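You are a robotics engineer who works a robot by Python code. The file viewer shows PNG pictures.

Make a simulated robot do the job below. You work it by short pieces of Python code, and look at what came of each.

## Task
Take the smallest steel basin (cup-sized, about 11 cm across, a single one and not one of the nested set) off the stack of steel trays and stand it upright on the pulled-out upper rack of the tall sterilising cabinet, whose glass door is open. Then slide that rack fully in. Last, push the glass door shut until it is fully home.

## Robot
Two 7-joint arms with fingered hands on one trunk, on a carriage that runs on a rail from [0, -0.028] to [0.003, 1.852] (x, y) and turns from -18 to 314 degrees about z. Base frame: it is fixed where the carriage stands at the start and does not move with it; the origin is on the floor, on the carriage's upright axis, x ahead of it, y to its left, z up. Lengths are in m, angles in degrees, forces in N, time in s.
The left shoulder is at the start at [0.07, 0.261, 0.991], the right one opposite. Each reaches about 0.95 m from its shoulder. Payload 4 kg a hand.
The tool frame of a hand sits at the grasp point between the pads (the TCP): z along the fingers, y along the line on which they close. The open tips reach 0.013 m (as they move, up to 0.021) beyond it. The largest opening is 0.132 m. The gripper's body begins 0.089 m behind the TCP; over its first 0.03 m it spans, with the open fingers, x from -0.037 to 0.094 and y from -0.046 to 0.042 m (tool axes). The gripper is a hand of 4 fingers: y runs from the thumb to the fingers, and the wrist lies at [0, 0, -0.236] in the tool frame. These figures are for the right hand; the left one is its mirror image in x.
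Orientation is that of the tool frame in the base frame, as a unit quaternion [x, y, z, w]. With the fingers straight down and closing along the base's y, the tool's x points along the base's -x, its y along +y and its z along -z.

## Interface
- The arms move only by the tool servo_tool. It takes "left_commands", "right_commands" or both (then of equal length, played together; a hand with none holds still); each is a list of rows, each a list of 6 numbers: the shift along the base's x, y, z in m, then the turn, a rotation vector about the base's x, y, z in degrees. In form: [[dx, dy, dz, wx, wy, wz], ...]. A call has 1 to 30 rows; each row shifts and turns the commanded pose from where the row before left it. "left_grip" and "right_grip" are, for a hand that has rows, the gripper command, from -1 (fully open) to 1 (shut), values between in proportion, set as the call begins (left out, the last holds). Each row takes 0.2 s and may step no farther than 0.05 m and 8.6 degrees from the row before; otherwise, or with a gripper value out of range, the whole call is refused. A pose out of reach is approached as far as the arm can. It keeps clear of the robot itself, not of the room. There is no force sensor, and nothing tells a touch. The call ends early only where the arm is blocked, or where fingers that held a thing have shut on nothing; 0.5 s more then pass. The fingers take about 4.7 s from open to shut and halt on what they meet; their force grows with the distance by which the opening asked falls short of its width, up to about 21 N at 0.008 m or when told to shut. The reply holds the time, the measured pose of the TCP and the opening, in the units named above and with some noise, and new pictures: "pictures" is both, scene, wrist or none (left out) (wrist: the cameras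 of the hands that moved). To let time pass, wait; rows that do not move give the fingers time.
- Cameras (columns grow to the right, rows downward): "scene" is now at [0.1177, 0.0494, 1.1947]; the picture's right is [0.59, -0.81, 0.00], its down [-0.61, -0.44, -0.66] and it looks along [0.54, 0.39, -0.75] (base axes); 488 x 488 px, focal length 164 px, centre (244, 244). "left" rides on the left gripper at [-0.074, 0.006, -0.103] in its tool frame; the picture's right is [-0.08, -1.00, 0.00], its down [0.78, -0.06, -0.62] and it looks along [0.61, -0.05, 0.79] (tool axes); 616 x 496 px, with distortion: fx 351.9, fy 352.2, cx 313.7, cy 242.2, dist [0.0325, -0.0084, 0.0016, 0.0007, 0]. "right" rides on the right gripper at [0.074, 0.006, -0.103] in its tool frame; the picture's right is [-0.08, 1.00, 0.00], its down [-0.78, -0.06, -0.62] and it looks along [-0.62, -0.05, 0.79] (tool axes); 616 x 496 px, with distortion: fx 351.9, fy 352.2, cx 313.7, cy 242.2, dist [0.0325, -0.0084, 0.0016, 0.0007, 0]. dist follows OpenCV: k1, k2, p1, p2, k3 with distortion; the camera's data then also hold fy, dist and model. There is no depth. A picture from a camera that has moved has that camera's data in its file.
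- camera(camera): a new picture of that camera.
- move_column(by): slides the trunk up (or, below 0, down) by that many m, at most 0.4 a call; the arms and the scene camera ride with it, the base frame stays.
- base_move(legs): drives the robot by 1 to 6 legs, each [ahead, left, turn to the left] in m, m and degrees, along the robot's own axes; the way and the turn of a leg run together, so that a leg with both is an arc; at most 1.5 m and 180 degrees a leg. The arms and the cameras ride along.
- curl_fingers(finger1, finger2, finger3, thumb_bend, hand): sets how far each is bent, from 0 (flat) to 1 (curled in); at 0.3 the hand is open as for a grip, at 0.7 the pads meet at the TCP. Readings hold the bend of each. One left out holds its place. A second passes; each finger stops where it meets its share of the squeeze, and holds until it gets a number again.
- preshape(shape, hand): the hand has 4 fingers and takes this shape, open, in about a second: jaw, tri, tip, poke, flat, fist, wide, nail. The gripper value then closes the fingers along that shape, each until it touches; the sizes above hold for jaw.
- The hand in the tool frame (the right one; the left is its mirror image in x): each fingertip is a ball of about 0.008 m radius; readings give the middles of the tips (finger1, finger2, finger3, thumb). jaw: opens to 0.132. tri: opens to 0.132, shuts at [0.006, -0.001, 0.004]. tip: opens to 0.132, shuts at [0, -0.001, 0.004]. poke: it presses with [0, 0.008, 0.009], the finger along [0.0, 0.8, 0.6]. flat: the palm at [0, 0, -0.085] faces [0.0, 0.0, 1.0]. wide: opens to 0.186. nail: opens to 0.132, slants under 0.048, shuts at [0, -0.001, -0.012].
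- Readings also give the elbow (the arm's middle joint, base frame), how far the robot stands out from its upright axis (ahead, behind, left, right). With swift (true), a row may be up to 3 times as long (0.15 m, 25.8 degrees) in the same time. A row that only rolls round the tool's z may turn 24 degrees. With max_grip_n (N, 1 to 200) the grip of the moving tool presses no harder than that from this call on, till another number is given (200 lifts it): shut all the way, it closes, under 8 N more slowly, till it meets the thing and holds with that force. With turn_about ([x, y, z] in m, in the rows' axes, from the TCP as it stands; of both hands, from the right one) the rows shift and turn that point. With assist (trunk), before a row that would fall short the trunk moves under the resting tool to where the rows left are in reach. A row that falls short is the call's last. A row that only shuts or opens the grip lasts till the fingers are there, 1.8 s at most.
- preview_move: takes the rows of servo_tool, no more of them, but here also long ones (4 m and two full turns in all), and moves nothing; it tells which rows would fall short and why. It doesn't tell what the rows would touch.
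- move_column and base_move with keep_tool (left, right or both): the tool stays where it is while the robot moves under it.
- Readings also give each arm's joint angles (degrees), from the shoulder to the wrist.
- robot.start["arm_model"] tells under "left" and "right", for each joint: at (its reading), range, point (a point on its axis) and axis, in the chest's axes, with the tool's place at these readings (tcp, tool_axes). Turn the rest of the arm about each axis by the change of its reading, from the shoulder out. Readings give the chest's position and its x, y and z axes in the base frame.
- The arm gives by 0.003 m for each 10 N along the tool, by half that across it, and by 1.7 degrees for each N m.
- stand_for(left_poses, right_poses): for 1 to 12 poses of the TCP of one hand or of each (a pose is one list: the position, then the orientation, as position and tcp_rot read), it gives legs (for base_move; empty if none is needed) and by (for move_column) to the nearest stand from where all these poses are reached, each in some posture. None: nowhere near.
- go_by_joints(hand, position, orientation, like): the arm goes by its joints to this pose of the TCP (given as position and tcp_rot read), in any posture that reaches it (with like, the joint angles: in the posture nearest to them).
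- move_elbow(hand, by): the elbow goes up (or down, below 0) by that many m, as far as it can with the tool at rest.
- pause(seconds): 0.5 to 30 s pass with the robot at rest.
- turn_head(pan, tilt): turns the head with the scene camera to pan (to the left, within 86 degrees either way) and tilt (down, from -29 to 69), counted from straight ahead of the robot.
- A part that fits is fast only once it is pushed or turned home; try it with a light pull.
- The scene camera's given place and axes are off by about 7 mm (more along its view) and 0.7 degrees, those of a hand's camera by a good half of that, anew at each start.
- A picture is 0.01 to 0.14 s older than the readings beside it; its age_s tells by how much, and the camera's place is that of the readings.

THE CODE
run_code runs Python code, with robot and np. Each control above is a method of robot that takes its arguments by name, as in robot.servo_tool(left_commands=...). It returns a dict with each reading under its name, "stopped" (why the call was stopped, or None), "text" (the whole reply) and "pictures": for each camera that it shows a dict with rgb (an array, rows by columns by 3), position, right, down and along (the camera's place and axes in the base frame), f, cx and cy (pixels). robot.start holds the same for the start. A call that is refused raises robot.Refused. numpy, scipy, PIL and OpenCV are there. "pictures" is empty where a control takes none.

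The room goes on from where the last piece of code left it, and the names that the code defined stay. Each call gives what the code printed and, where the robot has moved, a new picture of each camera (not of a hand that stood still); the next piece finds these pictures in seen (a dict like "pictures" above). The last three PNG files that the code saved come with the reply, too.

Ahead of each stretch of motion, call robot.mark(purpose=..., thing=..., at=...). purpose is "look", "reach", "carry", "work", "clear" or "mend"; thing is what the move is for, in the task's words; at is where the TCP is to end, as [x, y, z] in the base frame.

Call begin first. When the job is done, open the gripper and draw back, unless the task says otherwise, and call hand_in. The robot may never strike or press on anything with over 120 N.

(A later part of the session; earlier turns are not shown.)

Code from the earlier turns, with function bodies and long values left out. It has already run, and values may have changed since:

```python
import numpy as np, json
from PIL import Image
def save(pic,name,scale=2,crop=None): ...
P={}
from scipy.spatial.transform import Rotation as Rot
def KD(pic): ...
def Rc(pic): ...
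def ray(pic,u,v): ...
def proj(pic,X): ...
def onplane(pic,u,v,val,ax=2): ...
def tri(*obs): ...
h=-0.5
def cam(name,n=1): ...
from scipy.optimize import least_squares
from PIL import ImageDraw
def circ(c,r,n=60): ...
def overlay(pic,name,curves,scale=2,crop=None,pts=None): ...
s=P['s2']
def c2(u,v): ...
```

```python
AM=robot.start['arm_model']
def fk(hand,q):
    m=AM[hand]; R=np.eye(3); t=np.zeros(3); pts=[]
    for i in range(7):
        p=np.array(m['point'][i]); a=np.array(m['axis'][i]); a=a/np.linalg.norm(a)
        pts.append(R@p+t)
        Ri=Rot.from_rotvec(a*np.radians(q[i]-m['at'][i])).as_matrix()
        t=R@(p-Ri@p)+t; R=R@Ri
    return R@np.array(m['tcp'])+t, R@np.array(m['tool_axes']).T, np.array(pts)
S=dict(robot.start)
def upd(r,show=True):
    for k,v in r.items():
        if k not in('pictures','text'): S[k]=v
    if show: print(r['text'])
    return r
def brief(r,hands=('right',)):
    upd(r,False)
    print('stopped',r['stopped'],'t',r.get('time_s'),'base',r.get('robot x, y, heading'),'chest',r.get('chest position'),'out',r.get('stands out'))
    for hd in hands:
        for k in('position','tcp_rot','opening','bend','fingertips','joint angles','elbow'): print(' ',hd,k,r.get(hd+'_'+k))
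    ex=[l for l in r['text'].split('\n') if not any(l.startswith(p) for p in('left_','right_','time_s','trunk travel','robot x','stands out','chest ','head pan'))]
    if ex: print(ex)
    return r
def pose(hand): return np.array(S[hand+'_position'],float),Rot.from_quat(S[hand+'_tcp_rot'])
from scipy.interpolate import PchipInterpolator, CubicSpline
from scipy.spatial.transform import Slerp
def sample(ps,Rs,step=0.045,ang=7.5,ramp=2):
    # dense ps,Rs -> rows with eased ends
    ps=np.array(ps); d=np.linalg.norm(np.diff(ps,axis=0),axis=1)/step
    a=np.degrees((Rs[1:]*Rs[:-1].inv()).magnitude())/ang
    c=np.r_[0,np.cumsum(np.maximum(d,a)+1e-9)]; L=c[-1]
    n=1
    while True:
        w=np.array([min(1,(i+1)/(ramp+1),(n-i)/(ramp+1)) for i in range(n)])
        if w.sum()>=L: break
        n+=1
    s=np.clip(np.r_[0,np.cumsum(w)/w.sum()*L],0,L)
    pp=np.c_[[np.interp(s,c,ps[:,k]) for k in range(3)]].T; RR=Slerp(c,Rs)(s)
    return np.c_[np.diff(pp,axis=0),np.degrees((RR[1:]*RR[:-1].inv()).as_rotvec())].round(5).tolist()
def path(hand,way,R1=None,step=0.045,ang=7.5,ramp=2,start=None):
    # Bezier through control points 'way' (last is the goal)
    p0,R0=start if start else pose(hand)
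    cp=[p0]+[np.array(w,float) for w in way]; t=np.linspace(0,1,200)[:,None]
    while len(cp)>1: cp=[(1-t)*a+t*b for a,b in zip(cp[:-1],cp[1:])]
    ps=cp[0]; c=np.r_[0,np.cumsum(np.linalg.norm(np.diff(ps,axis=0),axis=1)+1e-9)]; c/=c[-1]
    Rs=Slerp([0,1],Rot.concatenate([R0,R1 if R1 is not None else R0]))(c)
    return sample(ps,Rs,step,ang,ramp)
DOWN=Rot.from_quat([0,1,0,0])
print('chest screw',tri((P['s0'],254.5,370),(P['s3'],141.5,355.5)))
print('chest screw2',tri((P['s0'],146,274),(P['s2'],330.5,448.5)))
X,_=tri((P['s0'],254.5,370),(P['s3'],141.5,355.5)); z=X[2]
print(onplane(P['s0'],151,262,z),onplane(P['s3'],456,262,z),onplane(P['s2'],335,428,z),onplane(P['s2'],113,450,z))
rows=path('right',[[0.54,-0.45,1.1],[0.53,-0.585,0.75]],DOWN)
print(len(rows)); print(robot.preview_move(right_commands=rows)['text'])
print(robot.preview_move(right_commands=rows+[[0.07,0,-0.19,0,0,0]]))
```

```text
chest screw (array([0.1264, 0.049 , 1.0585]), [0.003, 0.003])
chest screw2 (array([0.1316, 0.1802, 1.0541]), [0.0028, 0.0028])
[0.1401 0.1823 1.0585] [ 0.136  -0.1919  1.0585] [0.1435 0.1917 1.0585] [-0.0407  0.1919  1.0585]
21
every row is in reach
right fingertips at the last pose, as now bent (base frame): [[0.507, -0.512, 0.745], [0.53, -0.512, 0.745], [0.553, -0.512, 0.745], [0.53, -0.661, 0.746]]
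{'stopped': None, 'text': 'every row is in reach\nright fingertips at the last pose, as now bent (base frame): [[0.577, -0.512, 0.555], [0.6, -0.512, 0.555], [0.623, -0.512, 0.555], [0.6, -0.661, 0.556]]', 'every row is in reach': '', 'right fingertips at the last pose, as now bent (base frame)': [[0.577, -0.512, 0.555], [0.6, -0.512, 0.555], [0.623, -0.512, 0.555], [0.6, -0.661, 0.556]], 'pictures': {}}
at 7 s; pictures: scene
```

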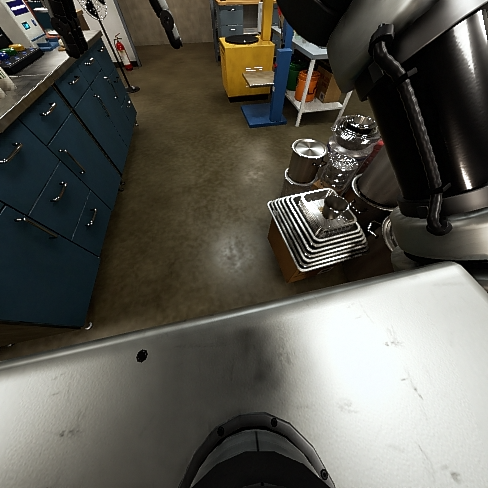

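```python
robot.mark(purpose="reach",thing="smallest steel basin",at=[0.54,-0.585,0.72])
rows=path('right',[[0.54,-0.45,1.1],[0.54,-0.585,0.72]],DOWN)
r=brief(robot.servo_tool(right_commands=rows,right_grip=-1))
P['r1']=cam('right',3); P['s4']=cam('scene',3)
save(P['r1'],'r1.png',2); save(P['s4'],'s4c.png',6,(260,100,420,260))
```

```text
stopped None t 11.3 base [-0.0005, 0.0005, -0.1] chest [-0.0006, 0.0005, 0.9904] out [0.587, 0.218, 2.062, 0.679]
  right position [0.5405, -0.5865, 0.7189]
  right tcp_rot [0.0, 1.0, 0.001, 0.0]
  right opening 0.132
  right bend [0.3, 0.3, 0.3, 0.3]
  right fingertips [[0.0231, 0.0742, 0.0054], [0.0004, 0.0736, 0.0052], [-0.023, 0.0734, 0.0044], [0.0002, -0.0749, 0.0035]]
  right joint angles [102.8, 73.7, -111.4, 95.0, 92.8, -80.6, -69.6]
  right elbow [0.2024, -0.6118, 1.0091]
["right joints allow a turn about the tool's z of: [240.0, -100.0]"]
at 11 s; pictures: scene, right, r1.png, s4c.png
```

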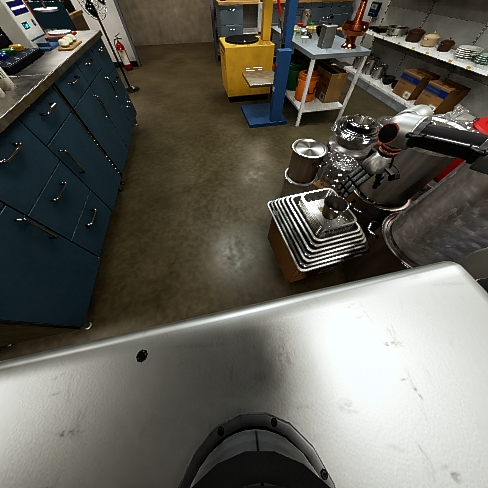

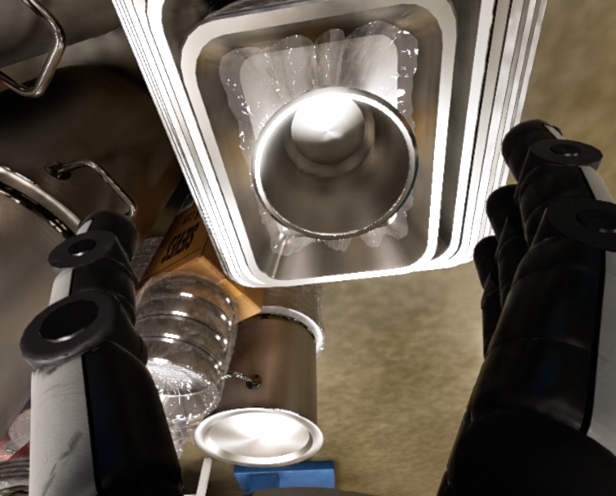

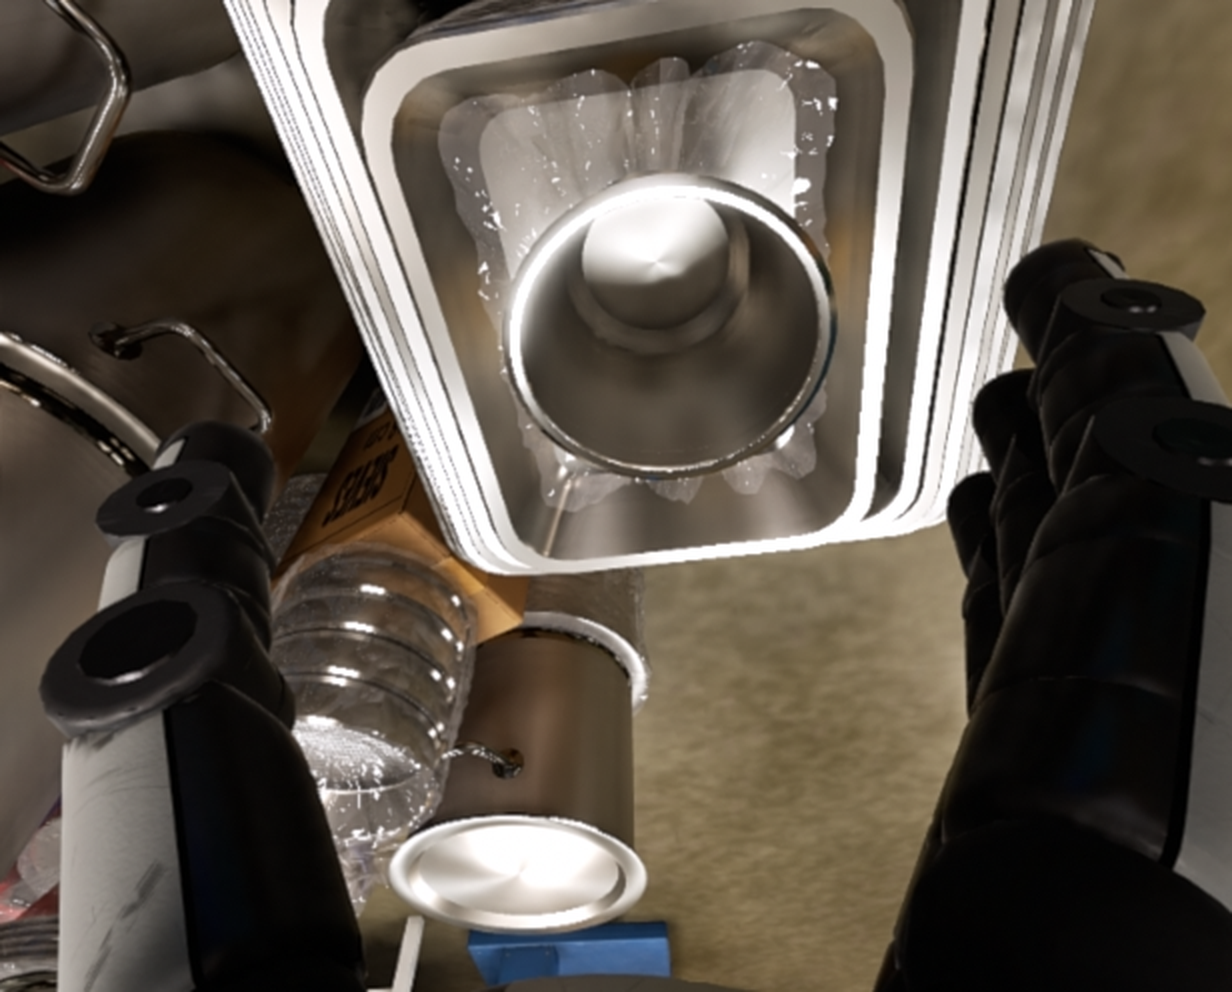

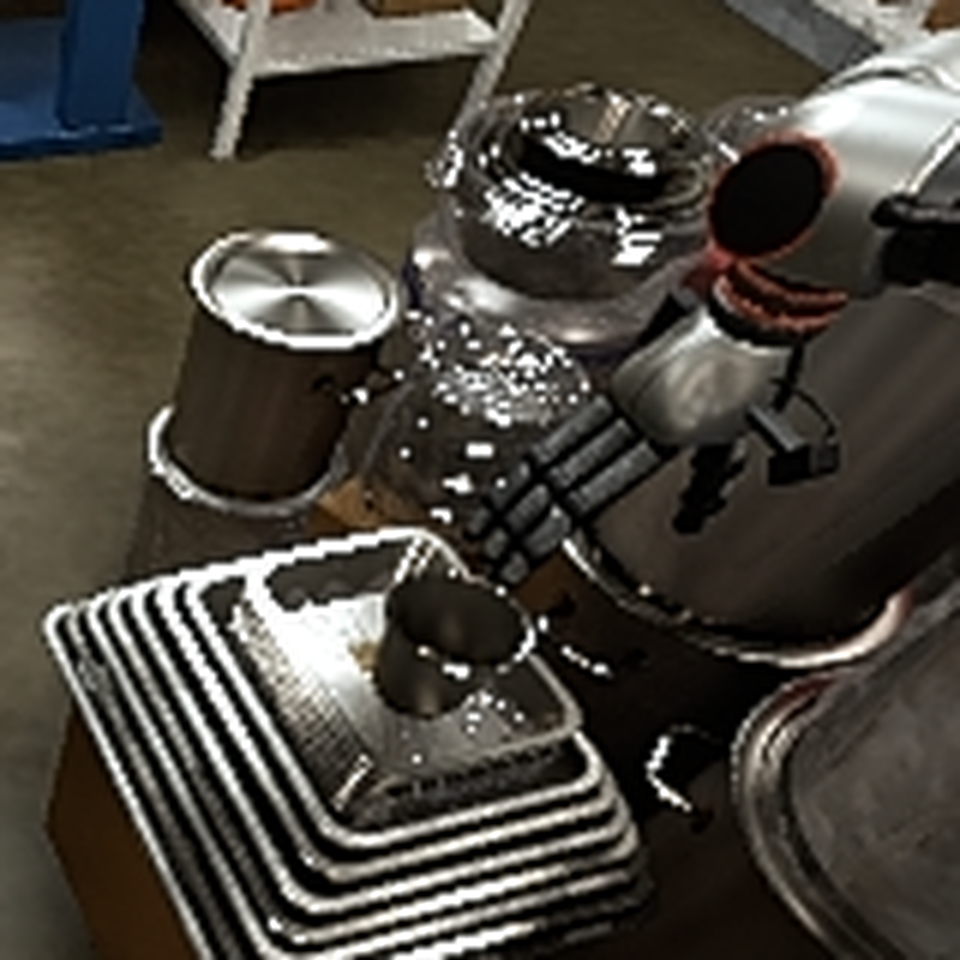

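```python
rim=[(665,172),(600,186),(545,228),(510,290),(503,345),(520,405),(570,456),(660,480),(740,463),(805,415),(837,335),(826,265),(785,212),(725,179)]
def fitrim(pic,uv,z):
    pts=np.array([onplane(pic,u,v,z) for u,v in uv]); c=pts.mean(0)
    f=least_squares(lambda p:np.hypot(pts[:,0]-p[0],pts[:,1]-p[1])-p[2],[c[0],c[1],0.05]); return f.x,np.abs(f.fun).max()
uv=[(u/2+h,v/2+h) for u,v in rim]
for z in (0.55,0.56,0.57,0.58,0.59,0.6): print(z,fitrim(P['r1'],uv,z))
# tray corners
for a,b in [((865,530),(335,285)),((525,562),(565,228)),((390,80),(772,487)),((885,10),(490,555))]:
    print(tri((P['r1'],a[0]/2+h,a[1]/2+h),(P['s3'],260+b[0]/8+h,160+b[1]/8+h)))
print('r0-r1',tri((P['r1'],865/2+h,530/2+h),(P['r0'],43.7+h,150+h)))
print('pot lid centre',tri((P['r1'],520/2+h,868/2+h),(P['s3'],260+297/6+h,100+291/6+h)))
f,_=fitrim(P['r1'],uv,0.58)
for z in (0.47,0.48,0.49,0.5,0.51): print(onplane(P['r1'],656/2+h,265/2+h,z))
p,R=pose('right'); tips=p+R.apply(S['right_fingertips'])
cs=[]
for z in (0.565,0.58,0.595):
    f,_=fitrim(P['r1'],uv,z); cs.append(circ([f[0],f[1],z],f[2]))
overlay(P['s4'],'o1.png',cs,14,(305,160,385,230),pts=tips)
overlay(P['s1'],'o2.png',cs,14,(215,235,285,305))
overlay(P['r1'],'o3.png',cs[1:2],2,pts=tips)
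```

```text
0.55 (array([ 0.6083, -0.5754,  0.071 ]), np.float64(0.0008720804221548362))
0.56 (array([ 0.6032, -0.5756,  0.0684]), np.float64(0.000840136084360732))
0.57 (array([ 0.598 , -0.5758,  0.0658]), np.float64(0.0008081917464848043))
0.58 (array([ 0.5928, -0.5761,  0.0632]), np.float64(0.0007762474085825574))
0.59 (array([ 0.5877, -0.5763,  0.0606]), np.float64(0.0007443030705839779))
0.6 (array([ 0.5825, -0.5766,  0.058 ]), np.float64(0.0007123587326883923))
(array([ 0.7338, -0.4713,  0.5283]), [0.0039, 0.0039])
(array([ 0.7634, -0.6676,  0.513 ]), [0.0003, 0.0003])
(array([ 0.5046, -0.6711,  0.5283]), [0.0007, 0.0007])
(array([ 0.5011, -0.4886,  0.51  ]), [0.0028, 0.0028])
r0-r1 (array([ 0.7285, -0.4768,  0.5445]), [0.0034, 0.0034])
pot lid centre (array([ 1.2387, -0.7547,  0.4757]), [0.0037, 0.0037])
[ 0.6017 -0.5778  0.47  ]
[ 0.5979 -0.5779  0.48  ]
[ 0.5941 -0.578   0.49  ]
[ 0.5903 -0.5781  0.5   ]
[ 0.5864 -0.5783  0.51  ]
at 11 s; pictures: o1.png, o2.png, o3.png
```

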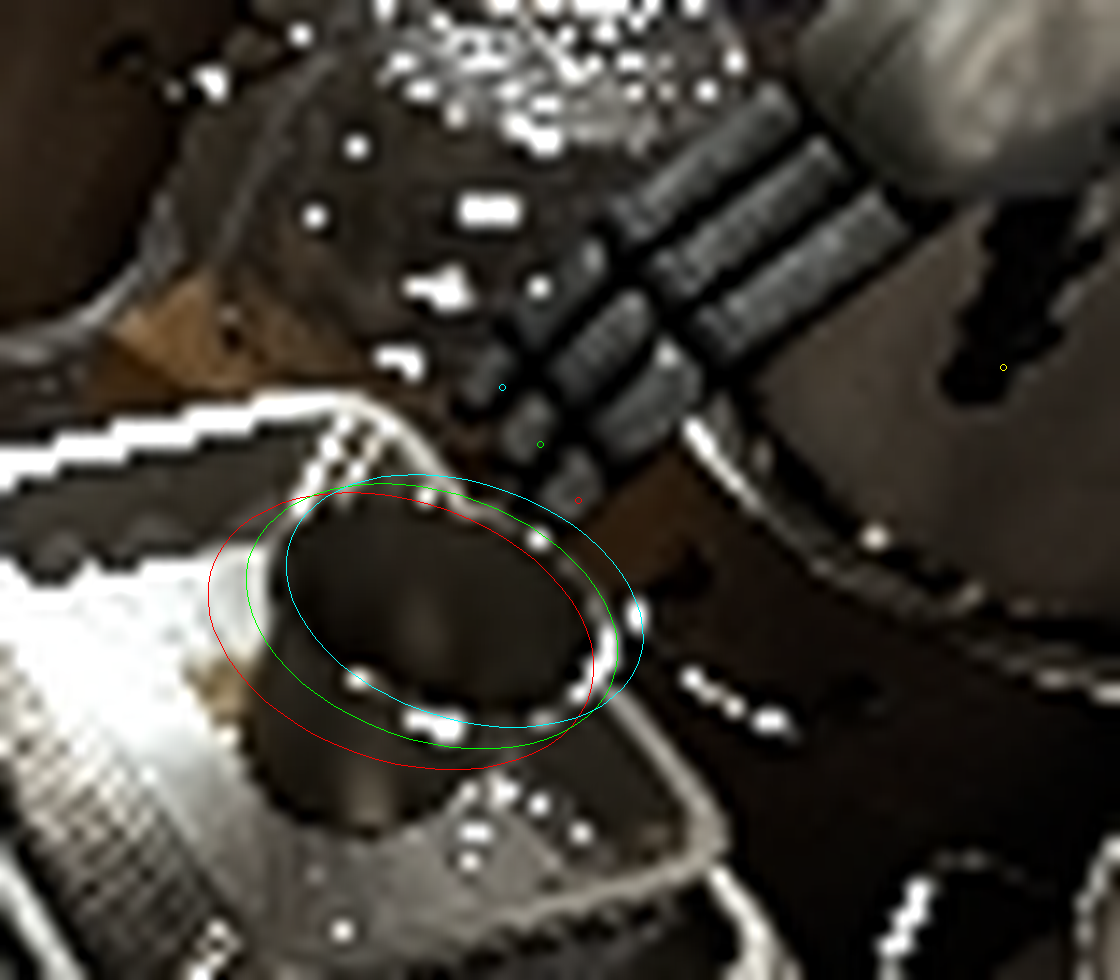

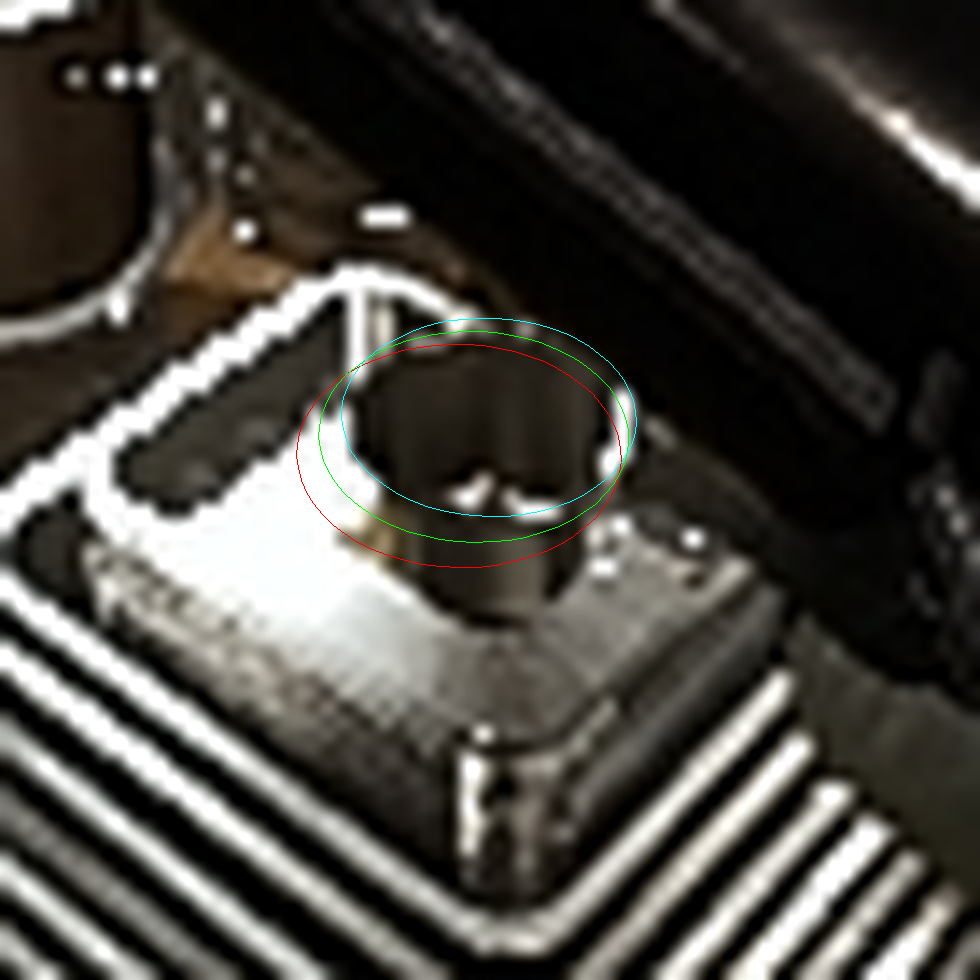

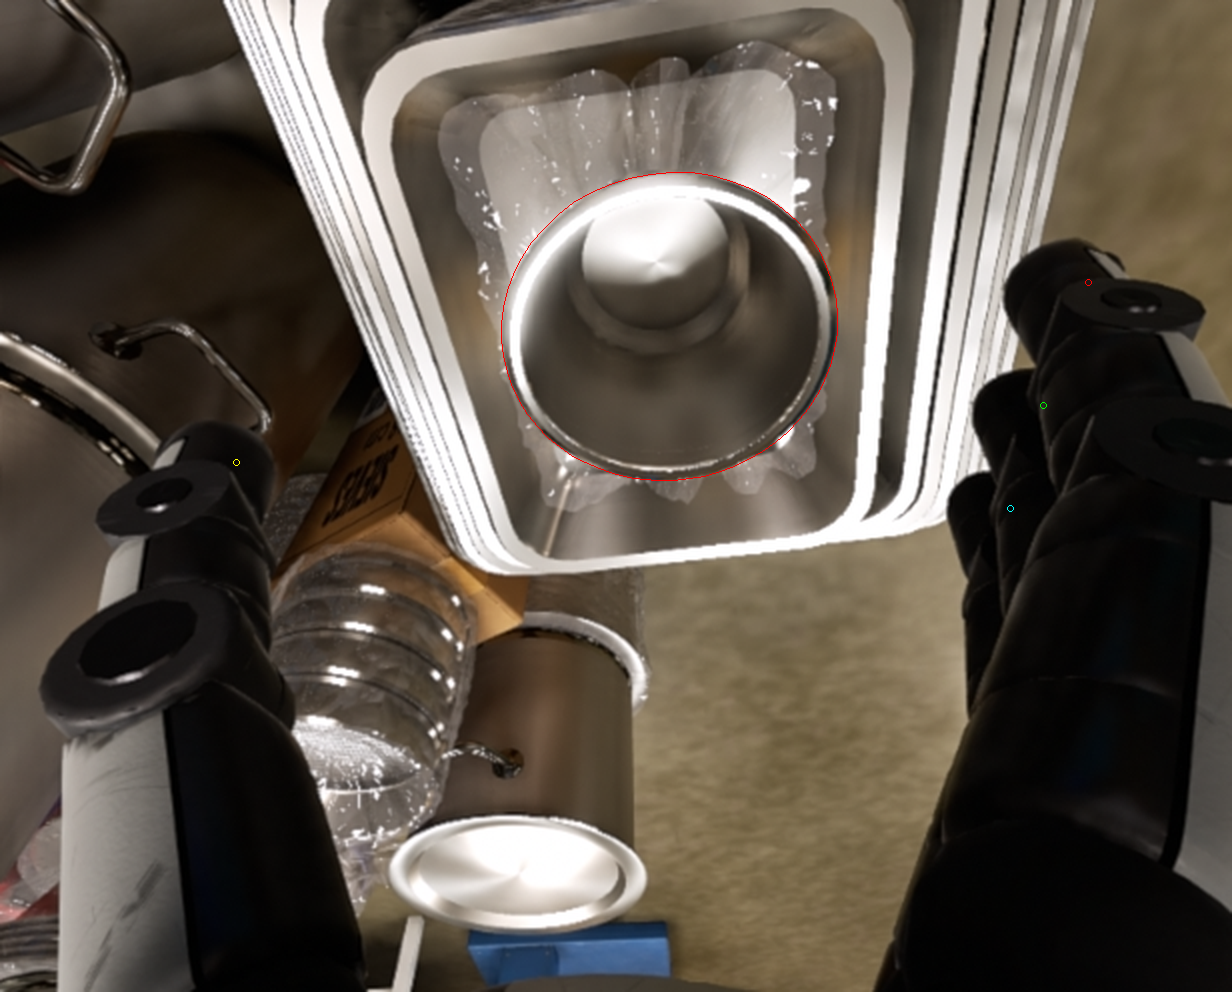

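```python
p,R=pose('right')
def fixcam(pic,R,d):
    q=dict(pic); q['position']=np.array(pic['position'])+R.apply(d); return q
obs=np.array([(1065,292),(1026,417),(994,515),(222,467)])/2+h
f=least_squares(lambda d:np.r_[(proj(fixcam(P['r1'],R,d),tips)-obs).ravel(),d/0.003*1.0],np.zeros(3)); print(f.x,f.fun)
DR=f.x
q=fixcam(P['r1'],R,DR); P['r1f']=q
def intool(pic,u,v,x):
    o,d=ray(pic,u,v); o=R.inv().apply(o-p); d=R.inv().apply(d); return o+d*(x-o[0])/d[0]
for n,uv_,x in [('f dip',(1130,298),0.033),('f pip',(1200,435),0.034),('t dip',(163,493),0.010),('t pip',(138,637),0.011),('f in a',(1004,292),0.023),('f in b',(1030,400),0.023),('f in c',(1050,490),0.023),('f in d',(1000,620),0.023),('f in e',(960,740),0.023),('t in a',(276,480),0),('t in b',(274,570),0),('t in c',(272,640),0),('t in d',(320,790),0)]:
    print(n,intool(q,uv_[0]/2+h,uv_[1]/2+h,x))
for z in (0.59,0.595,0.6,0.605): print(z,fitrim(q,uv,z))
```

```text
[0.0013 0.0031 0.0003] [ 0.8178  0.229  -0.768  -1.756  -0.214   0.0077  0.1645  1.5077  0.442
  1.0243  0.1077]
f dip [ 0.033   0.0676 -0.0186]
f pip [ 0.034   0.0568 -0.0495]
t dip [ 0.01  -0.071 -0.016]
t pip [ 0.011  -0.0572 -0.0466]
f in a [0.023  0.0654 0.0076]
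f in b [ 0.023   0.0555 -0.0251]
f in c [ 0.023   0.0497 -0.0431]
f in d [ 0.023   0.0374 -0.0608]
f in e [ 0.023   0.0296 -0.0724]
t in a [ 0.     -0.0631 -0.0005]
t in b [ 0.     -0.0537 -0.0245]
t in c [ 0.     -0.0482 -0.0387]
t in d [ 0.     -0.0332 -0.0613]
0.59 (array([ 0.5862, -0.5733,  0.0605]), np.float64(0.0007432909910819185))
0.595 (array([ 0.5836, -0.5734,  0.0592]), np.float64(0.0007273188220910734))
0.6 (array([ 0.581 , -0.5735,  0.0579]), np.float64(0.0007113466531416604))
0.605 (array([ 0.5785, -0.5736,  0.0566]), np.float64(0.0006953744841717291))
at 11 s; pictures: none, as the robot has not moved
```

```python
robot.mark(purpose="reach",thing="smallest steel basin",at=[0.582,-0.573,0.592])
rows=path('right',[[0.58,-0.573,0.68],[0.582,-0.573,0.637]],DOWN,step=0.03,ramp=1)
r=brief(robot.servo_tool(right_commands=rows))
P['r2']=cam('right',3)
save(P['r2'],'r2.png',2)
```

```text
stopped None t 12.7 base [-0.0005, 0.0005, -0.1] chest [-0.0006, 0.0, 0.9902] out [0.628, 0.218, 2.062, 0.658]
  right position [0.5813, -0.5712, 0.6359]
  right tcp_rot [0.0, 1.0, 0.0, 0.0]
  right opening 0.132
  right bend [0.3, 0.3, 0.3, 0.3]
  right fingertips [[0.0231, 0.0742, 0.0054], [0.0004, 0.0736, 0.0052], [-0.023, 0.0734, 0.0044], [0.0002, -0.0749, 0.0035]]
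  right joint angles [93.3, 64.2, -114.2, 84.7, 93.6, -69.1, -70.5]
  right elbow [0.2566, -0.5827, 0.9874]
["right joints allow a turn about the tool's z of: [240.0, -100.0]"]
at 13 s; pictures: scene, right, r2.png
```

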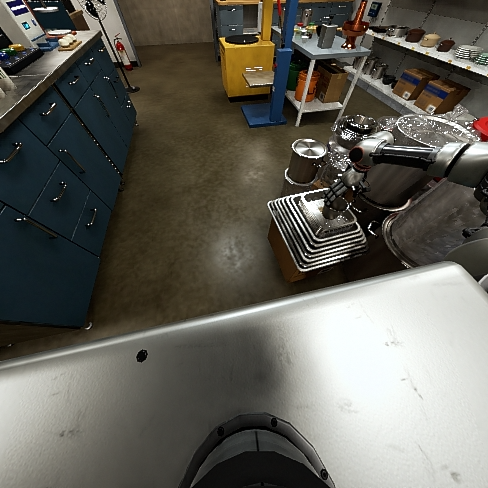

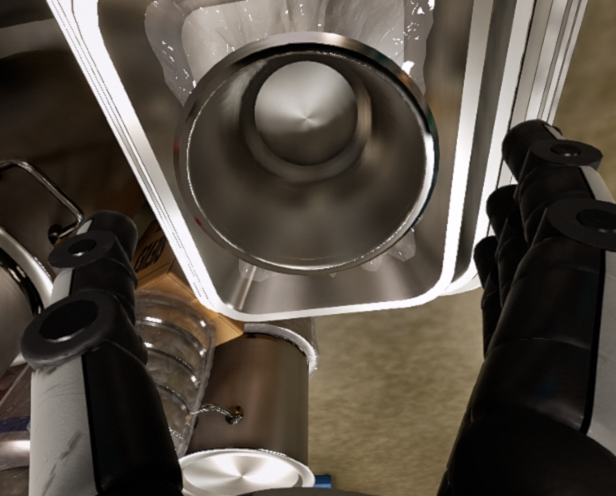

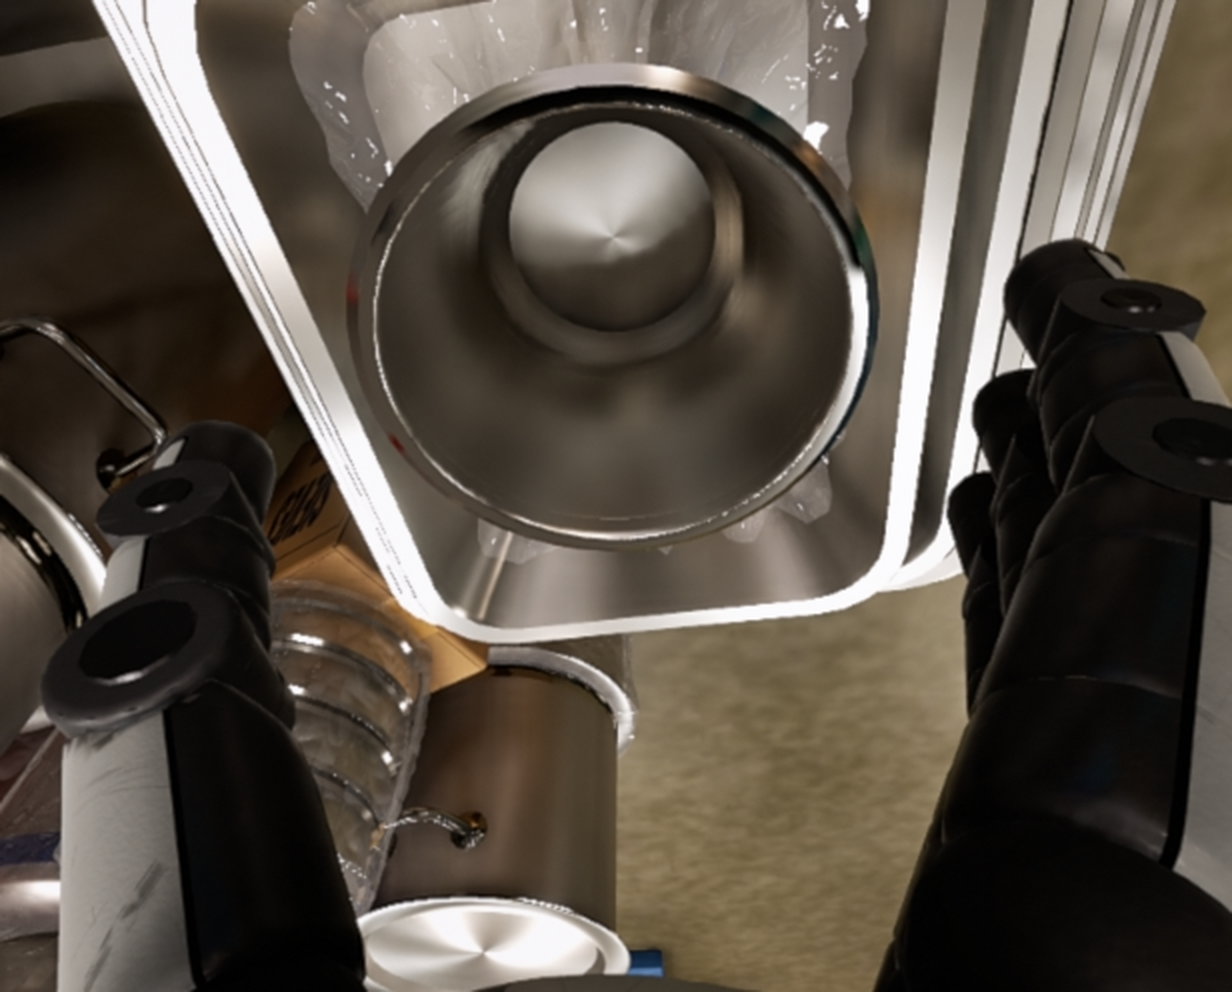

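```python
p,R=pose('right'); q2=fixcam(P['r2'],R,DR); P['r2f']=q2
rim2=[(620,63),(520,78),(440,122),(385,185),(350,270),(349,345),(385,440),(470,513),(610,550),(730,527),(825,457),(876,345),(868,245),(820,155),(740,93)]
uv2=[(u/2+h,v/2+h) for u,v in rim2]
for z in (0.58,0.585,0.59,0.595,0.6,0.605): print(z,fitrim(q,uv,z)[0],fitrim(q2,uv2,z))
print('bottom',tri((q,656/2+h,265/2+h),(q2,613/2+h,238/2+h)))
for z in (0.49,0.5,0.51,0.52): print(onplane(q,656/2+h,265/2+h,z),onplane(q2,613/2+h,238/2+h,z),np.linalg.norm(onplane(q2,510/2+h,232/2+h,z)-onplane(q2,716/2+h,222/2+h,z)))
```

```text
0.58 [ 0.5914 -0.573   0.0631] (array([ 0.5913, -0.5731,  0.0651]), np.float64(0.0013745423468963236))
0.585 [ 0.5888 -0.5731  0.0618] (array([ 0.5886, -0.5728,  0.0631]), np.float64(0.0013313114985429725))
0.59 [ 0.5862 -0.5733  0.0605] (array([ 0.586 , -0.5724,  0.061 ]), np.float64(0.0012880806502043665))
0.595 [ 0.5836 -0.5734  0.0592] (array([ 0.5833, -0.5721,  0.059 ]), np.float64(0.0012448498018475737))
0.6 [ 0.581  -0.5735  0.0579] (array([ 0.5806, -0.5718,  0.0569]), np.float64(0.0012016189533471458))
0.605 [ 0.5785 -0.5736  0.0566] (array([ 0.5779, -0.5715,  0.0549]), np.float64(0.0011583881051916226))
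bottom (array([ 0.587 , -0.5745,  0.5022]), [0.0011, 0.0011])
[ 0.5926 -0.5749  0.49  ] [ 0.5902 -0.5744  0.49  ] 0.07181971427242
[ 0.5888 -0.5751  0.5   ] [ 0.5868 -0.5739  0.5   ] 0.06893512227230432
[ 0.585  -0.5752  0.51  ] [ 0.5834 -0.5735  0.51  ] 0.06605053027218875
[ 0.5812 -0.5753  0.52  ] [ 0.5801 -0.573   0.52  ] 0.06316593827207308
at 13 s; pictures: none, as the robot has not moved
```

```python
robot.mark(purpose="reach",thing="smallest steel basin",at=[0.584,-0.572,0.586])
rows=path('right',[[0.584,-0.572,0.62],[0.584,-0.572,0.5865]],DOWN,step=0.016,ramp=1)
r=brief(robot.servo_tool(right_commands=rows))
P['r3']=cam('right',1)
r=brief(robot.servo_tool(right_commands=[[0]*6],right_grip=1,max_grip_n=16))
P['r4']=cam('right',2)
save(P['r3'],'r3.png',1.5);save(P['r4'],'r4.png',2)
```

```text
stopped None t 14.1 base [-0.0005, 0.0005, -0.1] chest [-0.0006, -0.0002, 0.9903] out [0.63, 0.218, 2.062, 0.66]
  right position [0.5851, -0.5715, 0.5871]
  right tcp_rot [0.0, 1.0, 0.0, 0.0]
  right opening 0.132
  right bend [0.3, 0.3, 0.3, 0.3]
  right fingertips [[0.0231, 0.0742, 0.0054], [0.0004, 0.0736, 0.0052], [-0.023, 0.0734, 0.0044], [0.0002, -0.0749, 0.0035]]
  right joint angles [87.2, 61.5, -113.8, 80.2, 93.4, -63.9, -71.7]
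  right elbow [0.2716, -0.5749, 0.9691]
["right joints allow a turn about the tool's z of: [240.0, -100.0]"]
stopped None t 16.8 base [-0.0005, 0.0005, -0.1] chest [-0.0005, -0.0002, 0.9902] out [0.63, 0.218, 2.062, 0.651]
  right position [0.585, -0.5715, 0.5867]
  right tcp_rot [0.0, 1.0, 0.0, 0.0]
  right opening 0.0891
  right bend [0.44, 0.42, 0.45, 0.43]
  right fingertips [[0.023, 0.052, 0.0049], [-0.0002, 0.0542, 0.0053], [-0.0231, 0.0499, 0.0059], [-0.0001, -0.0558, 0.0037]]
  right joint angles [87.2, 61.5, -113.9, 80.3, 93.3, -63.8, -71.7]
  right elbow [0.2716, -0.5749, 0.9691]
["right joints allow a turn about the tool's z of: [240.0, -100.0]"]
at 17 s; pictures: scene, right, r3.png, r4.png
```

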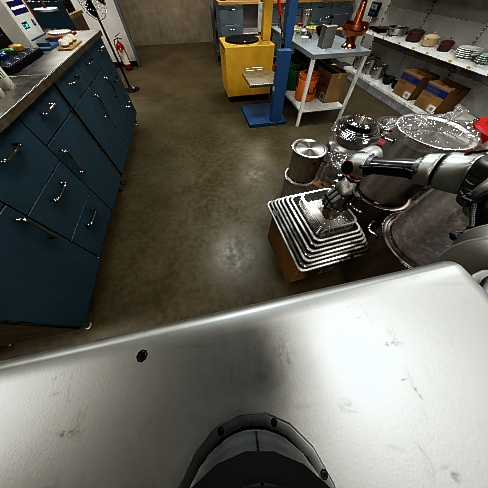

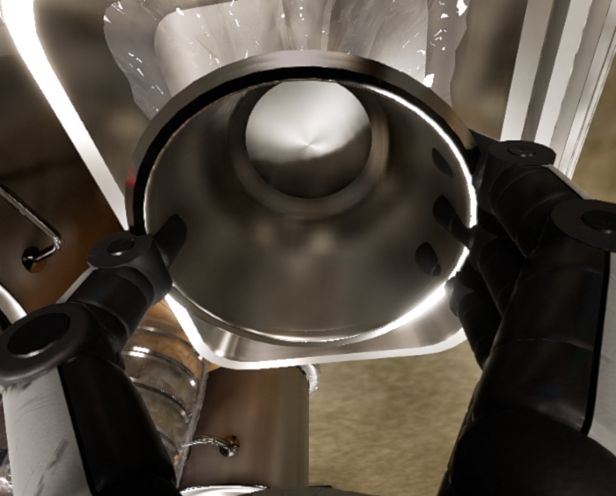

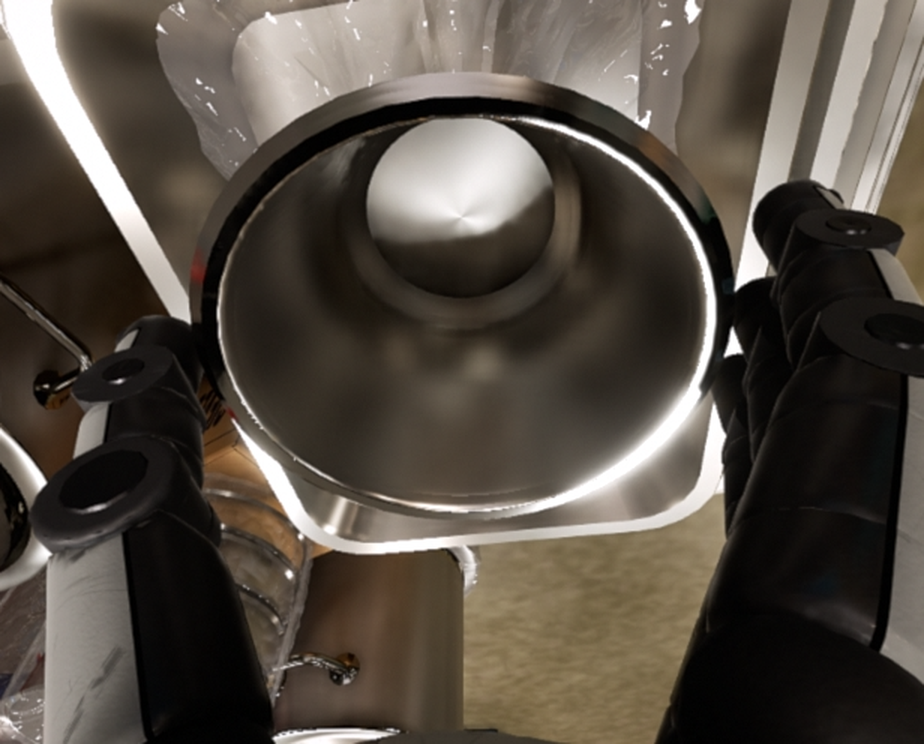

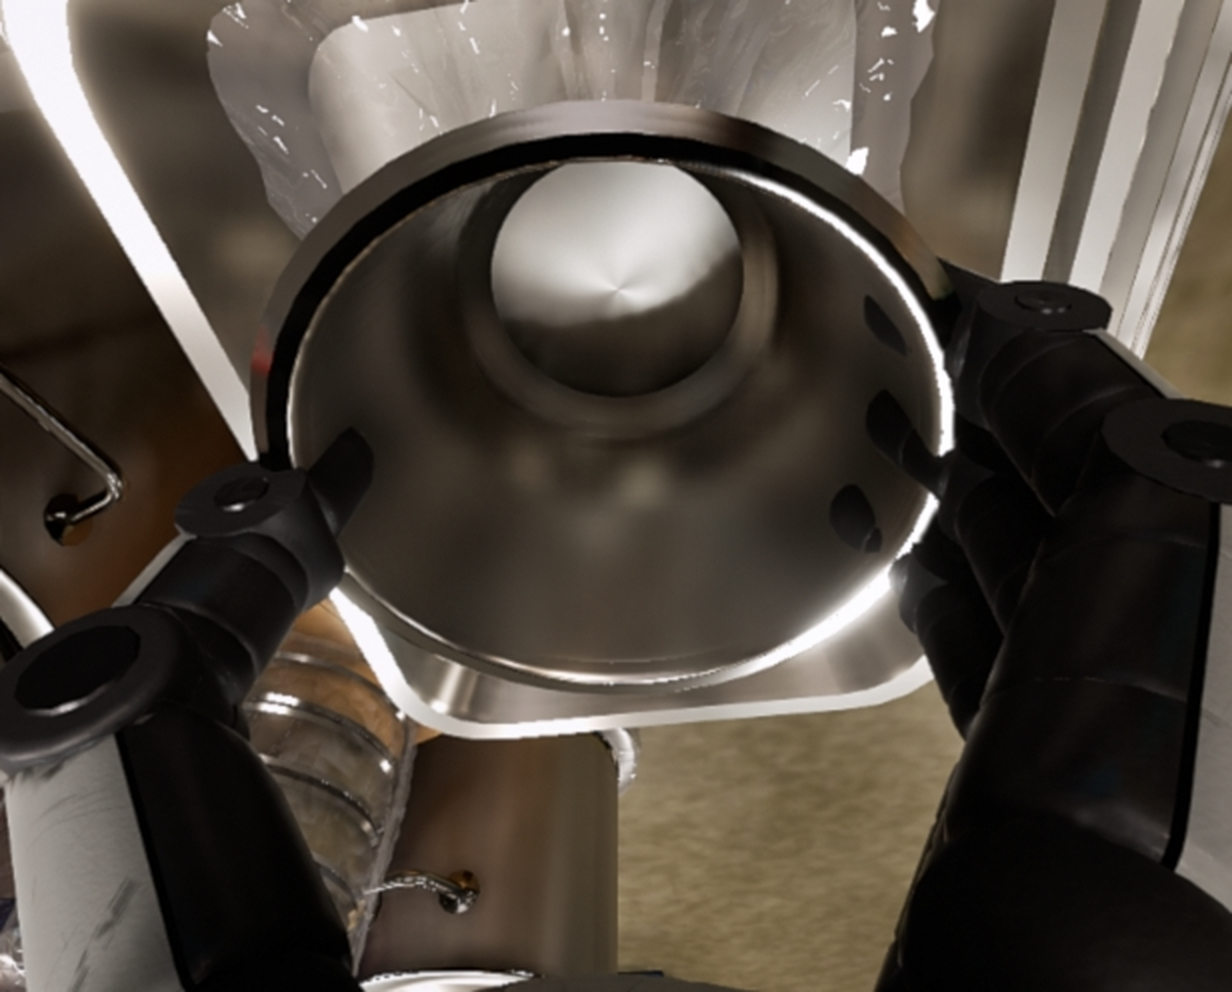

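```python
robot.mark(purpose="carry",thing="smallest steel basin",at=[0.42,-0.26,0.99])
rows=[[0,0,dz,0,0,0] for dz in (0.005,0.01,0.015,0.02,0.015)]
r=brief(robot.servo_tool(right_commands=rows))
P['r5']=cam('right',2); P['s5']=cam('scene',2)
save(P['r5'],'r5.png',2); save(P['s5'],'s5c.png',9,(290,140,400,250))
rows=path('right',[[0.585,-0.57,0.88],[0.42,-0.26,0.99]],DOWN,step=0.04)
print(len(rows),robot.preview_move(right_commands=rows)['text'])
```

```text
stopped None t 18.3 base [-0.0005, 0.0005, -0.1] chest [-0.0004, -0.0006, 0.9916] out [0.629, 0.219, 2.062, 0.657]
  right position [0.5828, -0.5745, 0.6549]
  right tcp_rot [0.0, 1.0, 0.0, 0.001]
  right opening 0.0885
  right bend [0.44, 0.42, 0.45, 0.43]
  right fingertips [[0.0232, 0.0499, 0.005], [-0.0002, 0.0542, 0.0053], [-0.0232, 0.0489, 0.0062], [-0.0001, -0.0558, 0.0037]]
  right joint angles [94.2, 64.9, -112.4, 85.0, 93.5, -71.6, -70.8]
  right elbow [0.2552, -0.5854, 0.9921]
["right joints allow a turn about the tool's z of: [240.0, -100.0]"]
16 every row is in reach
right fingertips at the last pose, as now bent (base frame): [[0.399, -0.209, 0.983], [0.422, -0.205, 0.983], [0.445, -0.21, 0.982], [0.422, -0.315, 0.985]]
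at 18 s; pictures: scene, right, r5.png, s5c.png
```

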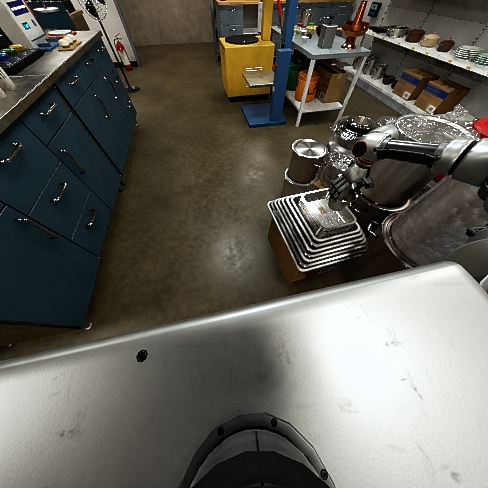

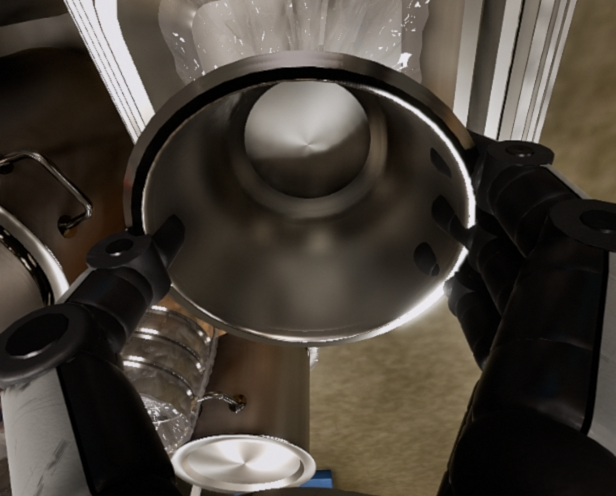

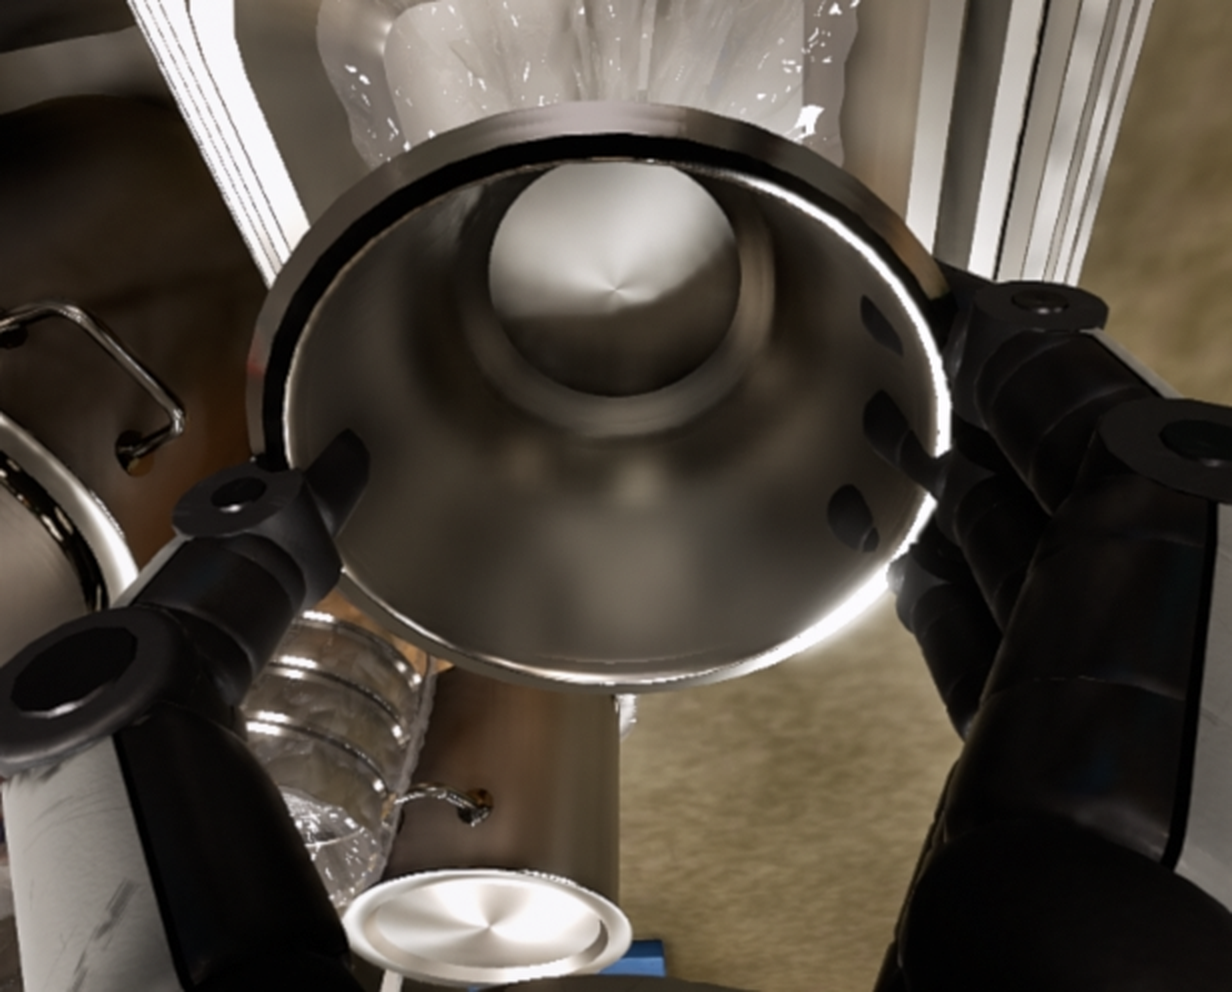

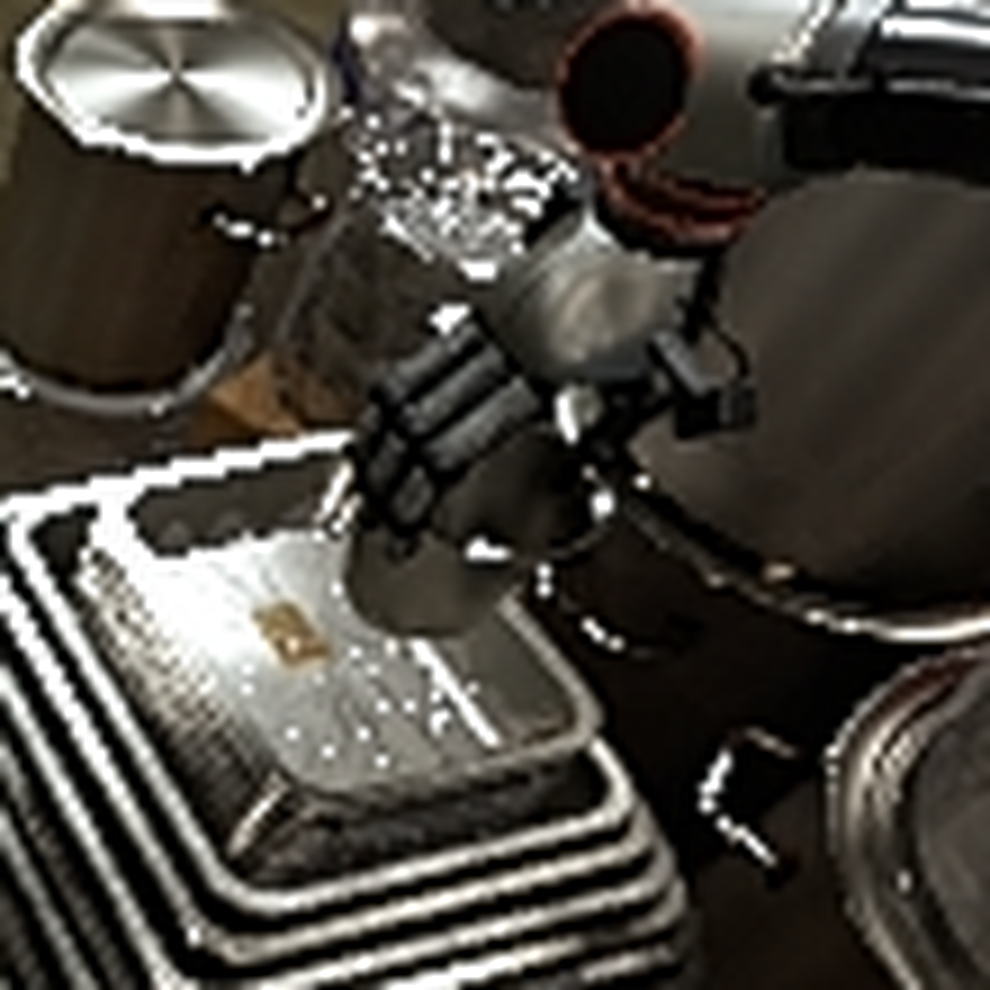

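```python
robot.mark(purpose="carry",thing="smallest steel basin",at=[0.46,-0.26,1.37])
rows=path('right',[[0.585,-0.57,0.85],[0.46,-0.26,0.97]],DOWN,step=0.04)
r=brief(robot.servo_tool(right_commands=rows))
if r['stopped'] is None and r['right_opening']>0.08:
    r=brief(robot.move_column(by=0.4),('right','left'))
```

```text
stopped None t 21.8 base [-0.0005, 0.0005, -0.1] chest [-0.0004, -0.0004, 0.9913] out [0.535, 0.218, 2.062, 0.606]
  right position [0.4622, -0.2568, 0.9694]
  right tcp_rot [0.0, 1.0, -0.001, 0.001]
  right opening 0.088
  right bend [0.44, 0.42, 0.45, 0.43]
  right fingertips [[0.0232, 0.0499, 0.005], [-0.0002, 0.0542, 0.0053], [-0.0226, 0.0495, 0.0053], [-0.0001, -0.0558, 0.0037]]
  right joint angles [127.7, 52.3, -95.4, 122.6, 122.6, -98.2, -18.4]
  right elbow [0.2717, -0.5391, 1.1448]
["right joints allow a turn about the tool's z of: [210.0, -160.0]"]
stopped None t 27.1 base [-0.0005, 0.0005, -0.1] chest [0.0008, -0.0001, 1.3901] out [0.535, 0.218, 2.062, 0.606]
  right position [0.4612, -0.2575, 1.3692]
  right tcp_rot [0.0, 1.0, 0.0, 0.0]
  right opening 0.088
  right bend [0.44, 0.42, 0.45, 0.43]
  right fingertips [[0.0232, 0.0499, 0.005], [-0.0002, 0.0542, 0.0053], [-0.0226, 0.0495, 0.0053], [-0.0001, -0.0558, 0.0037]]
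  right joint angles [128.0, 52.3, -95.8, 122.6, 122.7, -97.9, -18.6]
  right elbow [0.2687, -0.5344, 1.5436]
  left position [0.4353, 0.5052, 1.51]
  left tcp_rot [0.0, 1.0, 0.001, 0.001]
  left opening 0.1318
  left bend [0.3, 0.3, 0.3, 0.3]
  left fingertips [[-0.0232, 0.0727, 0.0052], [-0.0002, 0.0741, 0.0056], [0.0231, 0.0739, 0.0053], [0.0004, -0.0759, 0.0044]]
  left joint angles [-5.2, 130.5, 15.9, 75.3, -51.7, 106.3, -91.2]
  left elbow [0.123, 0.5369, 1.6321]
at 27 s; pictures: scene, right, left
```

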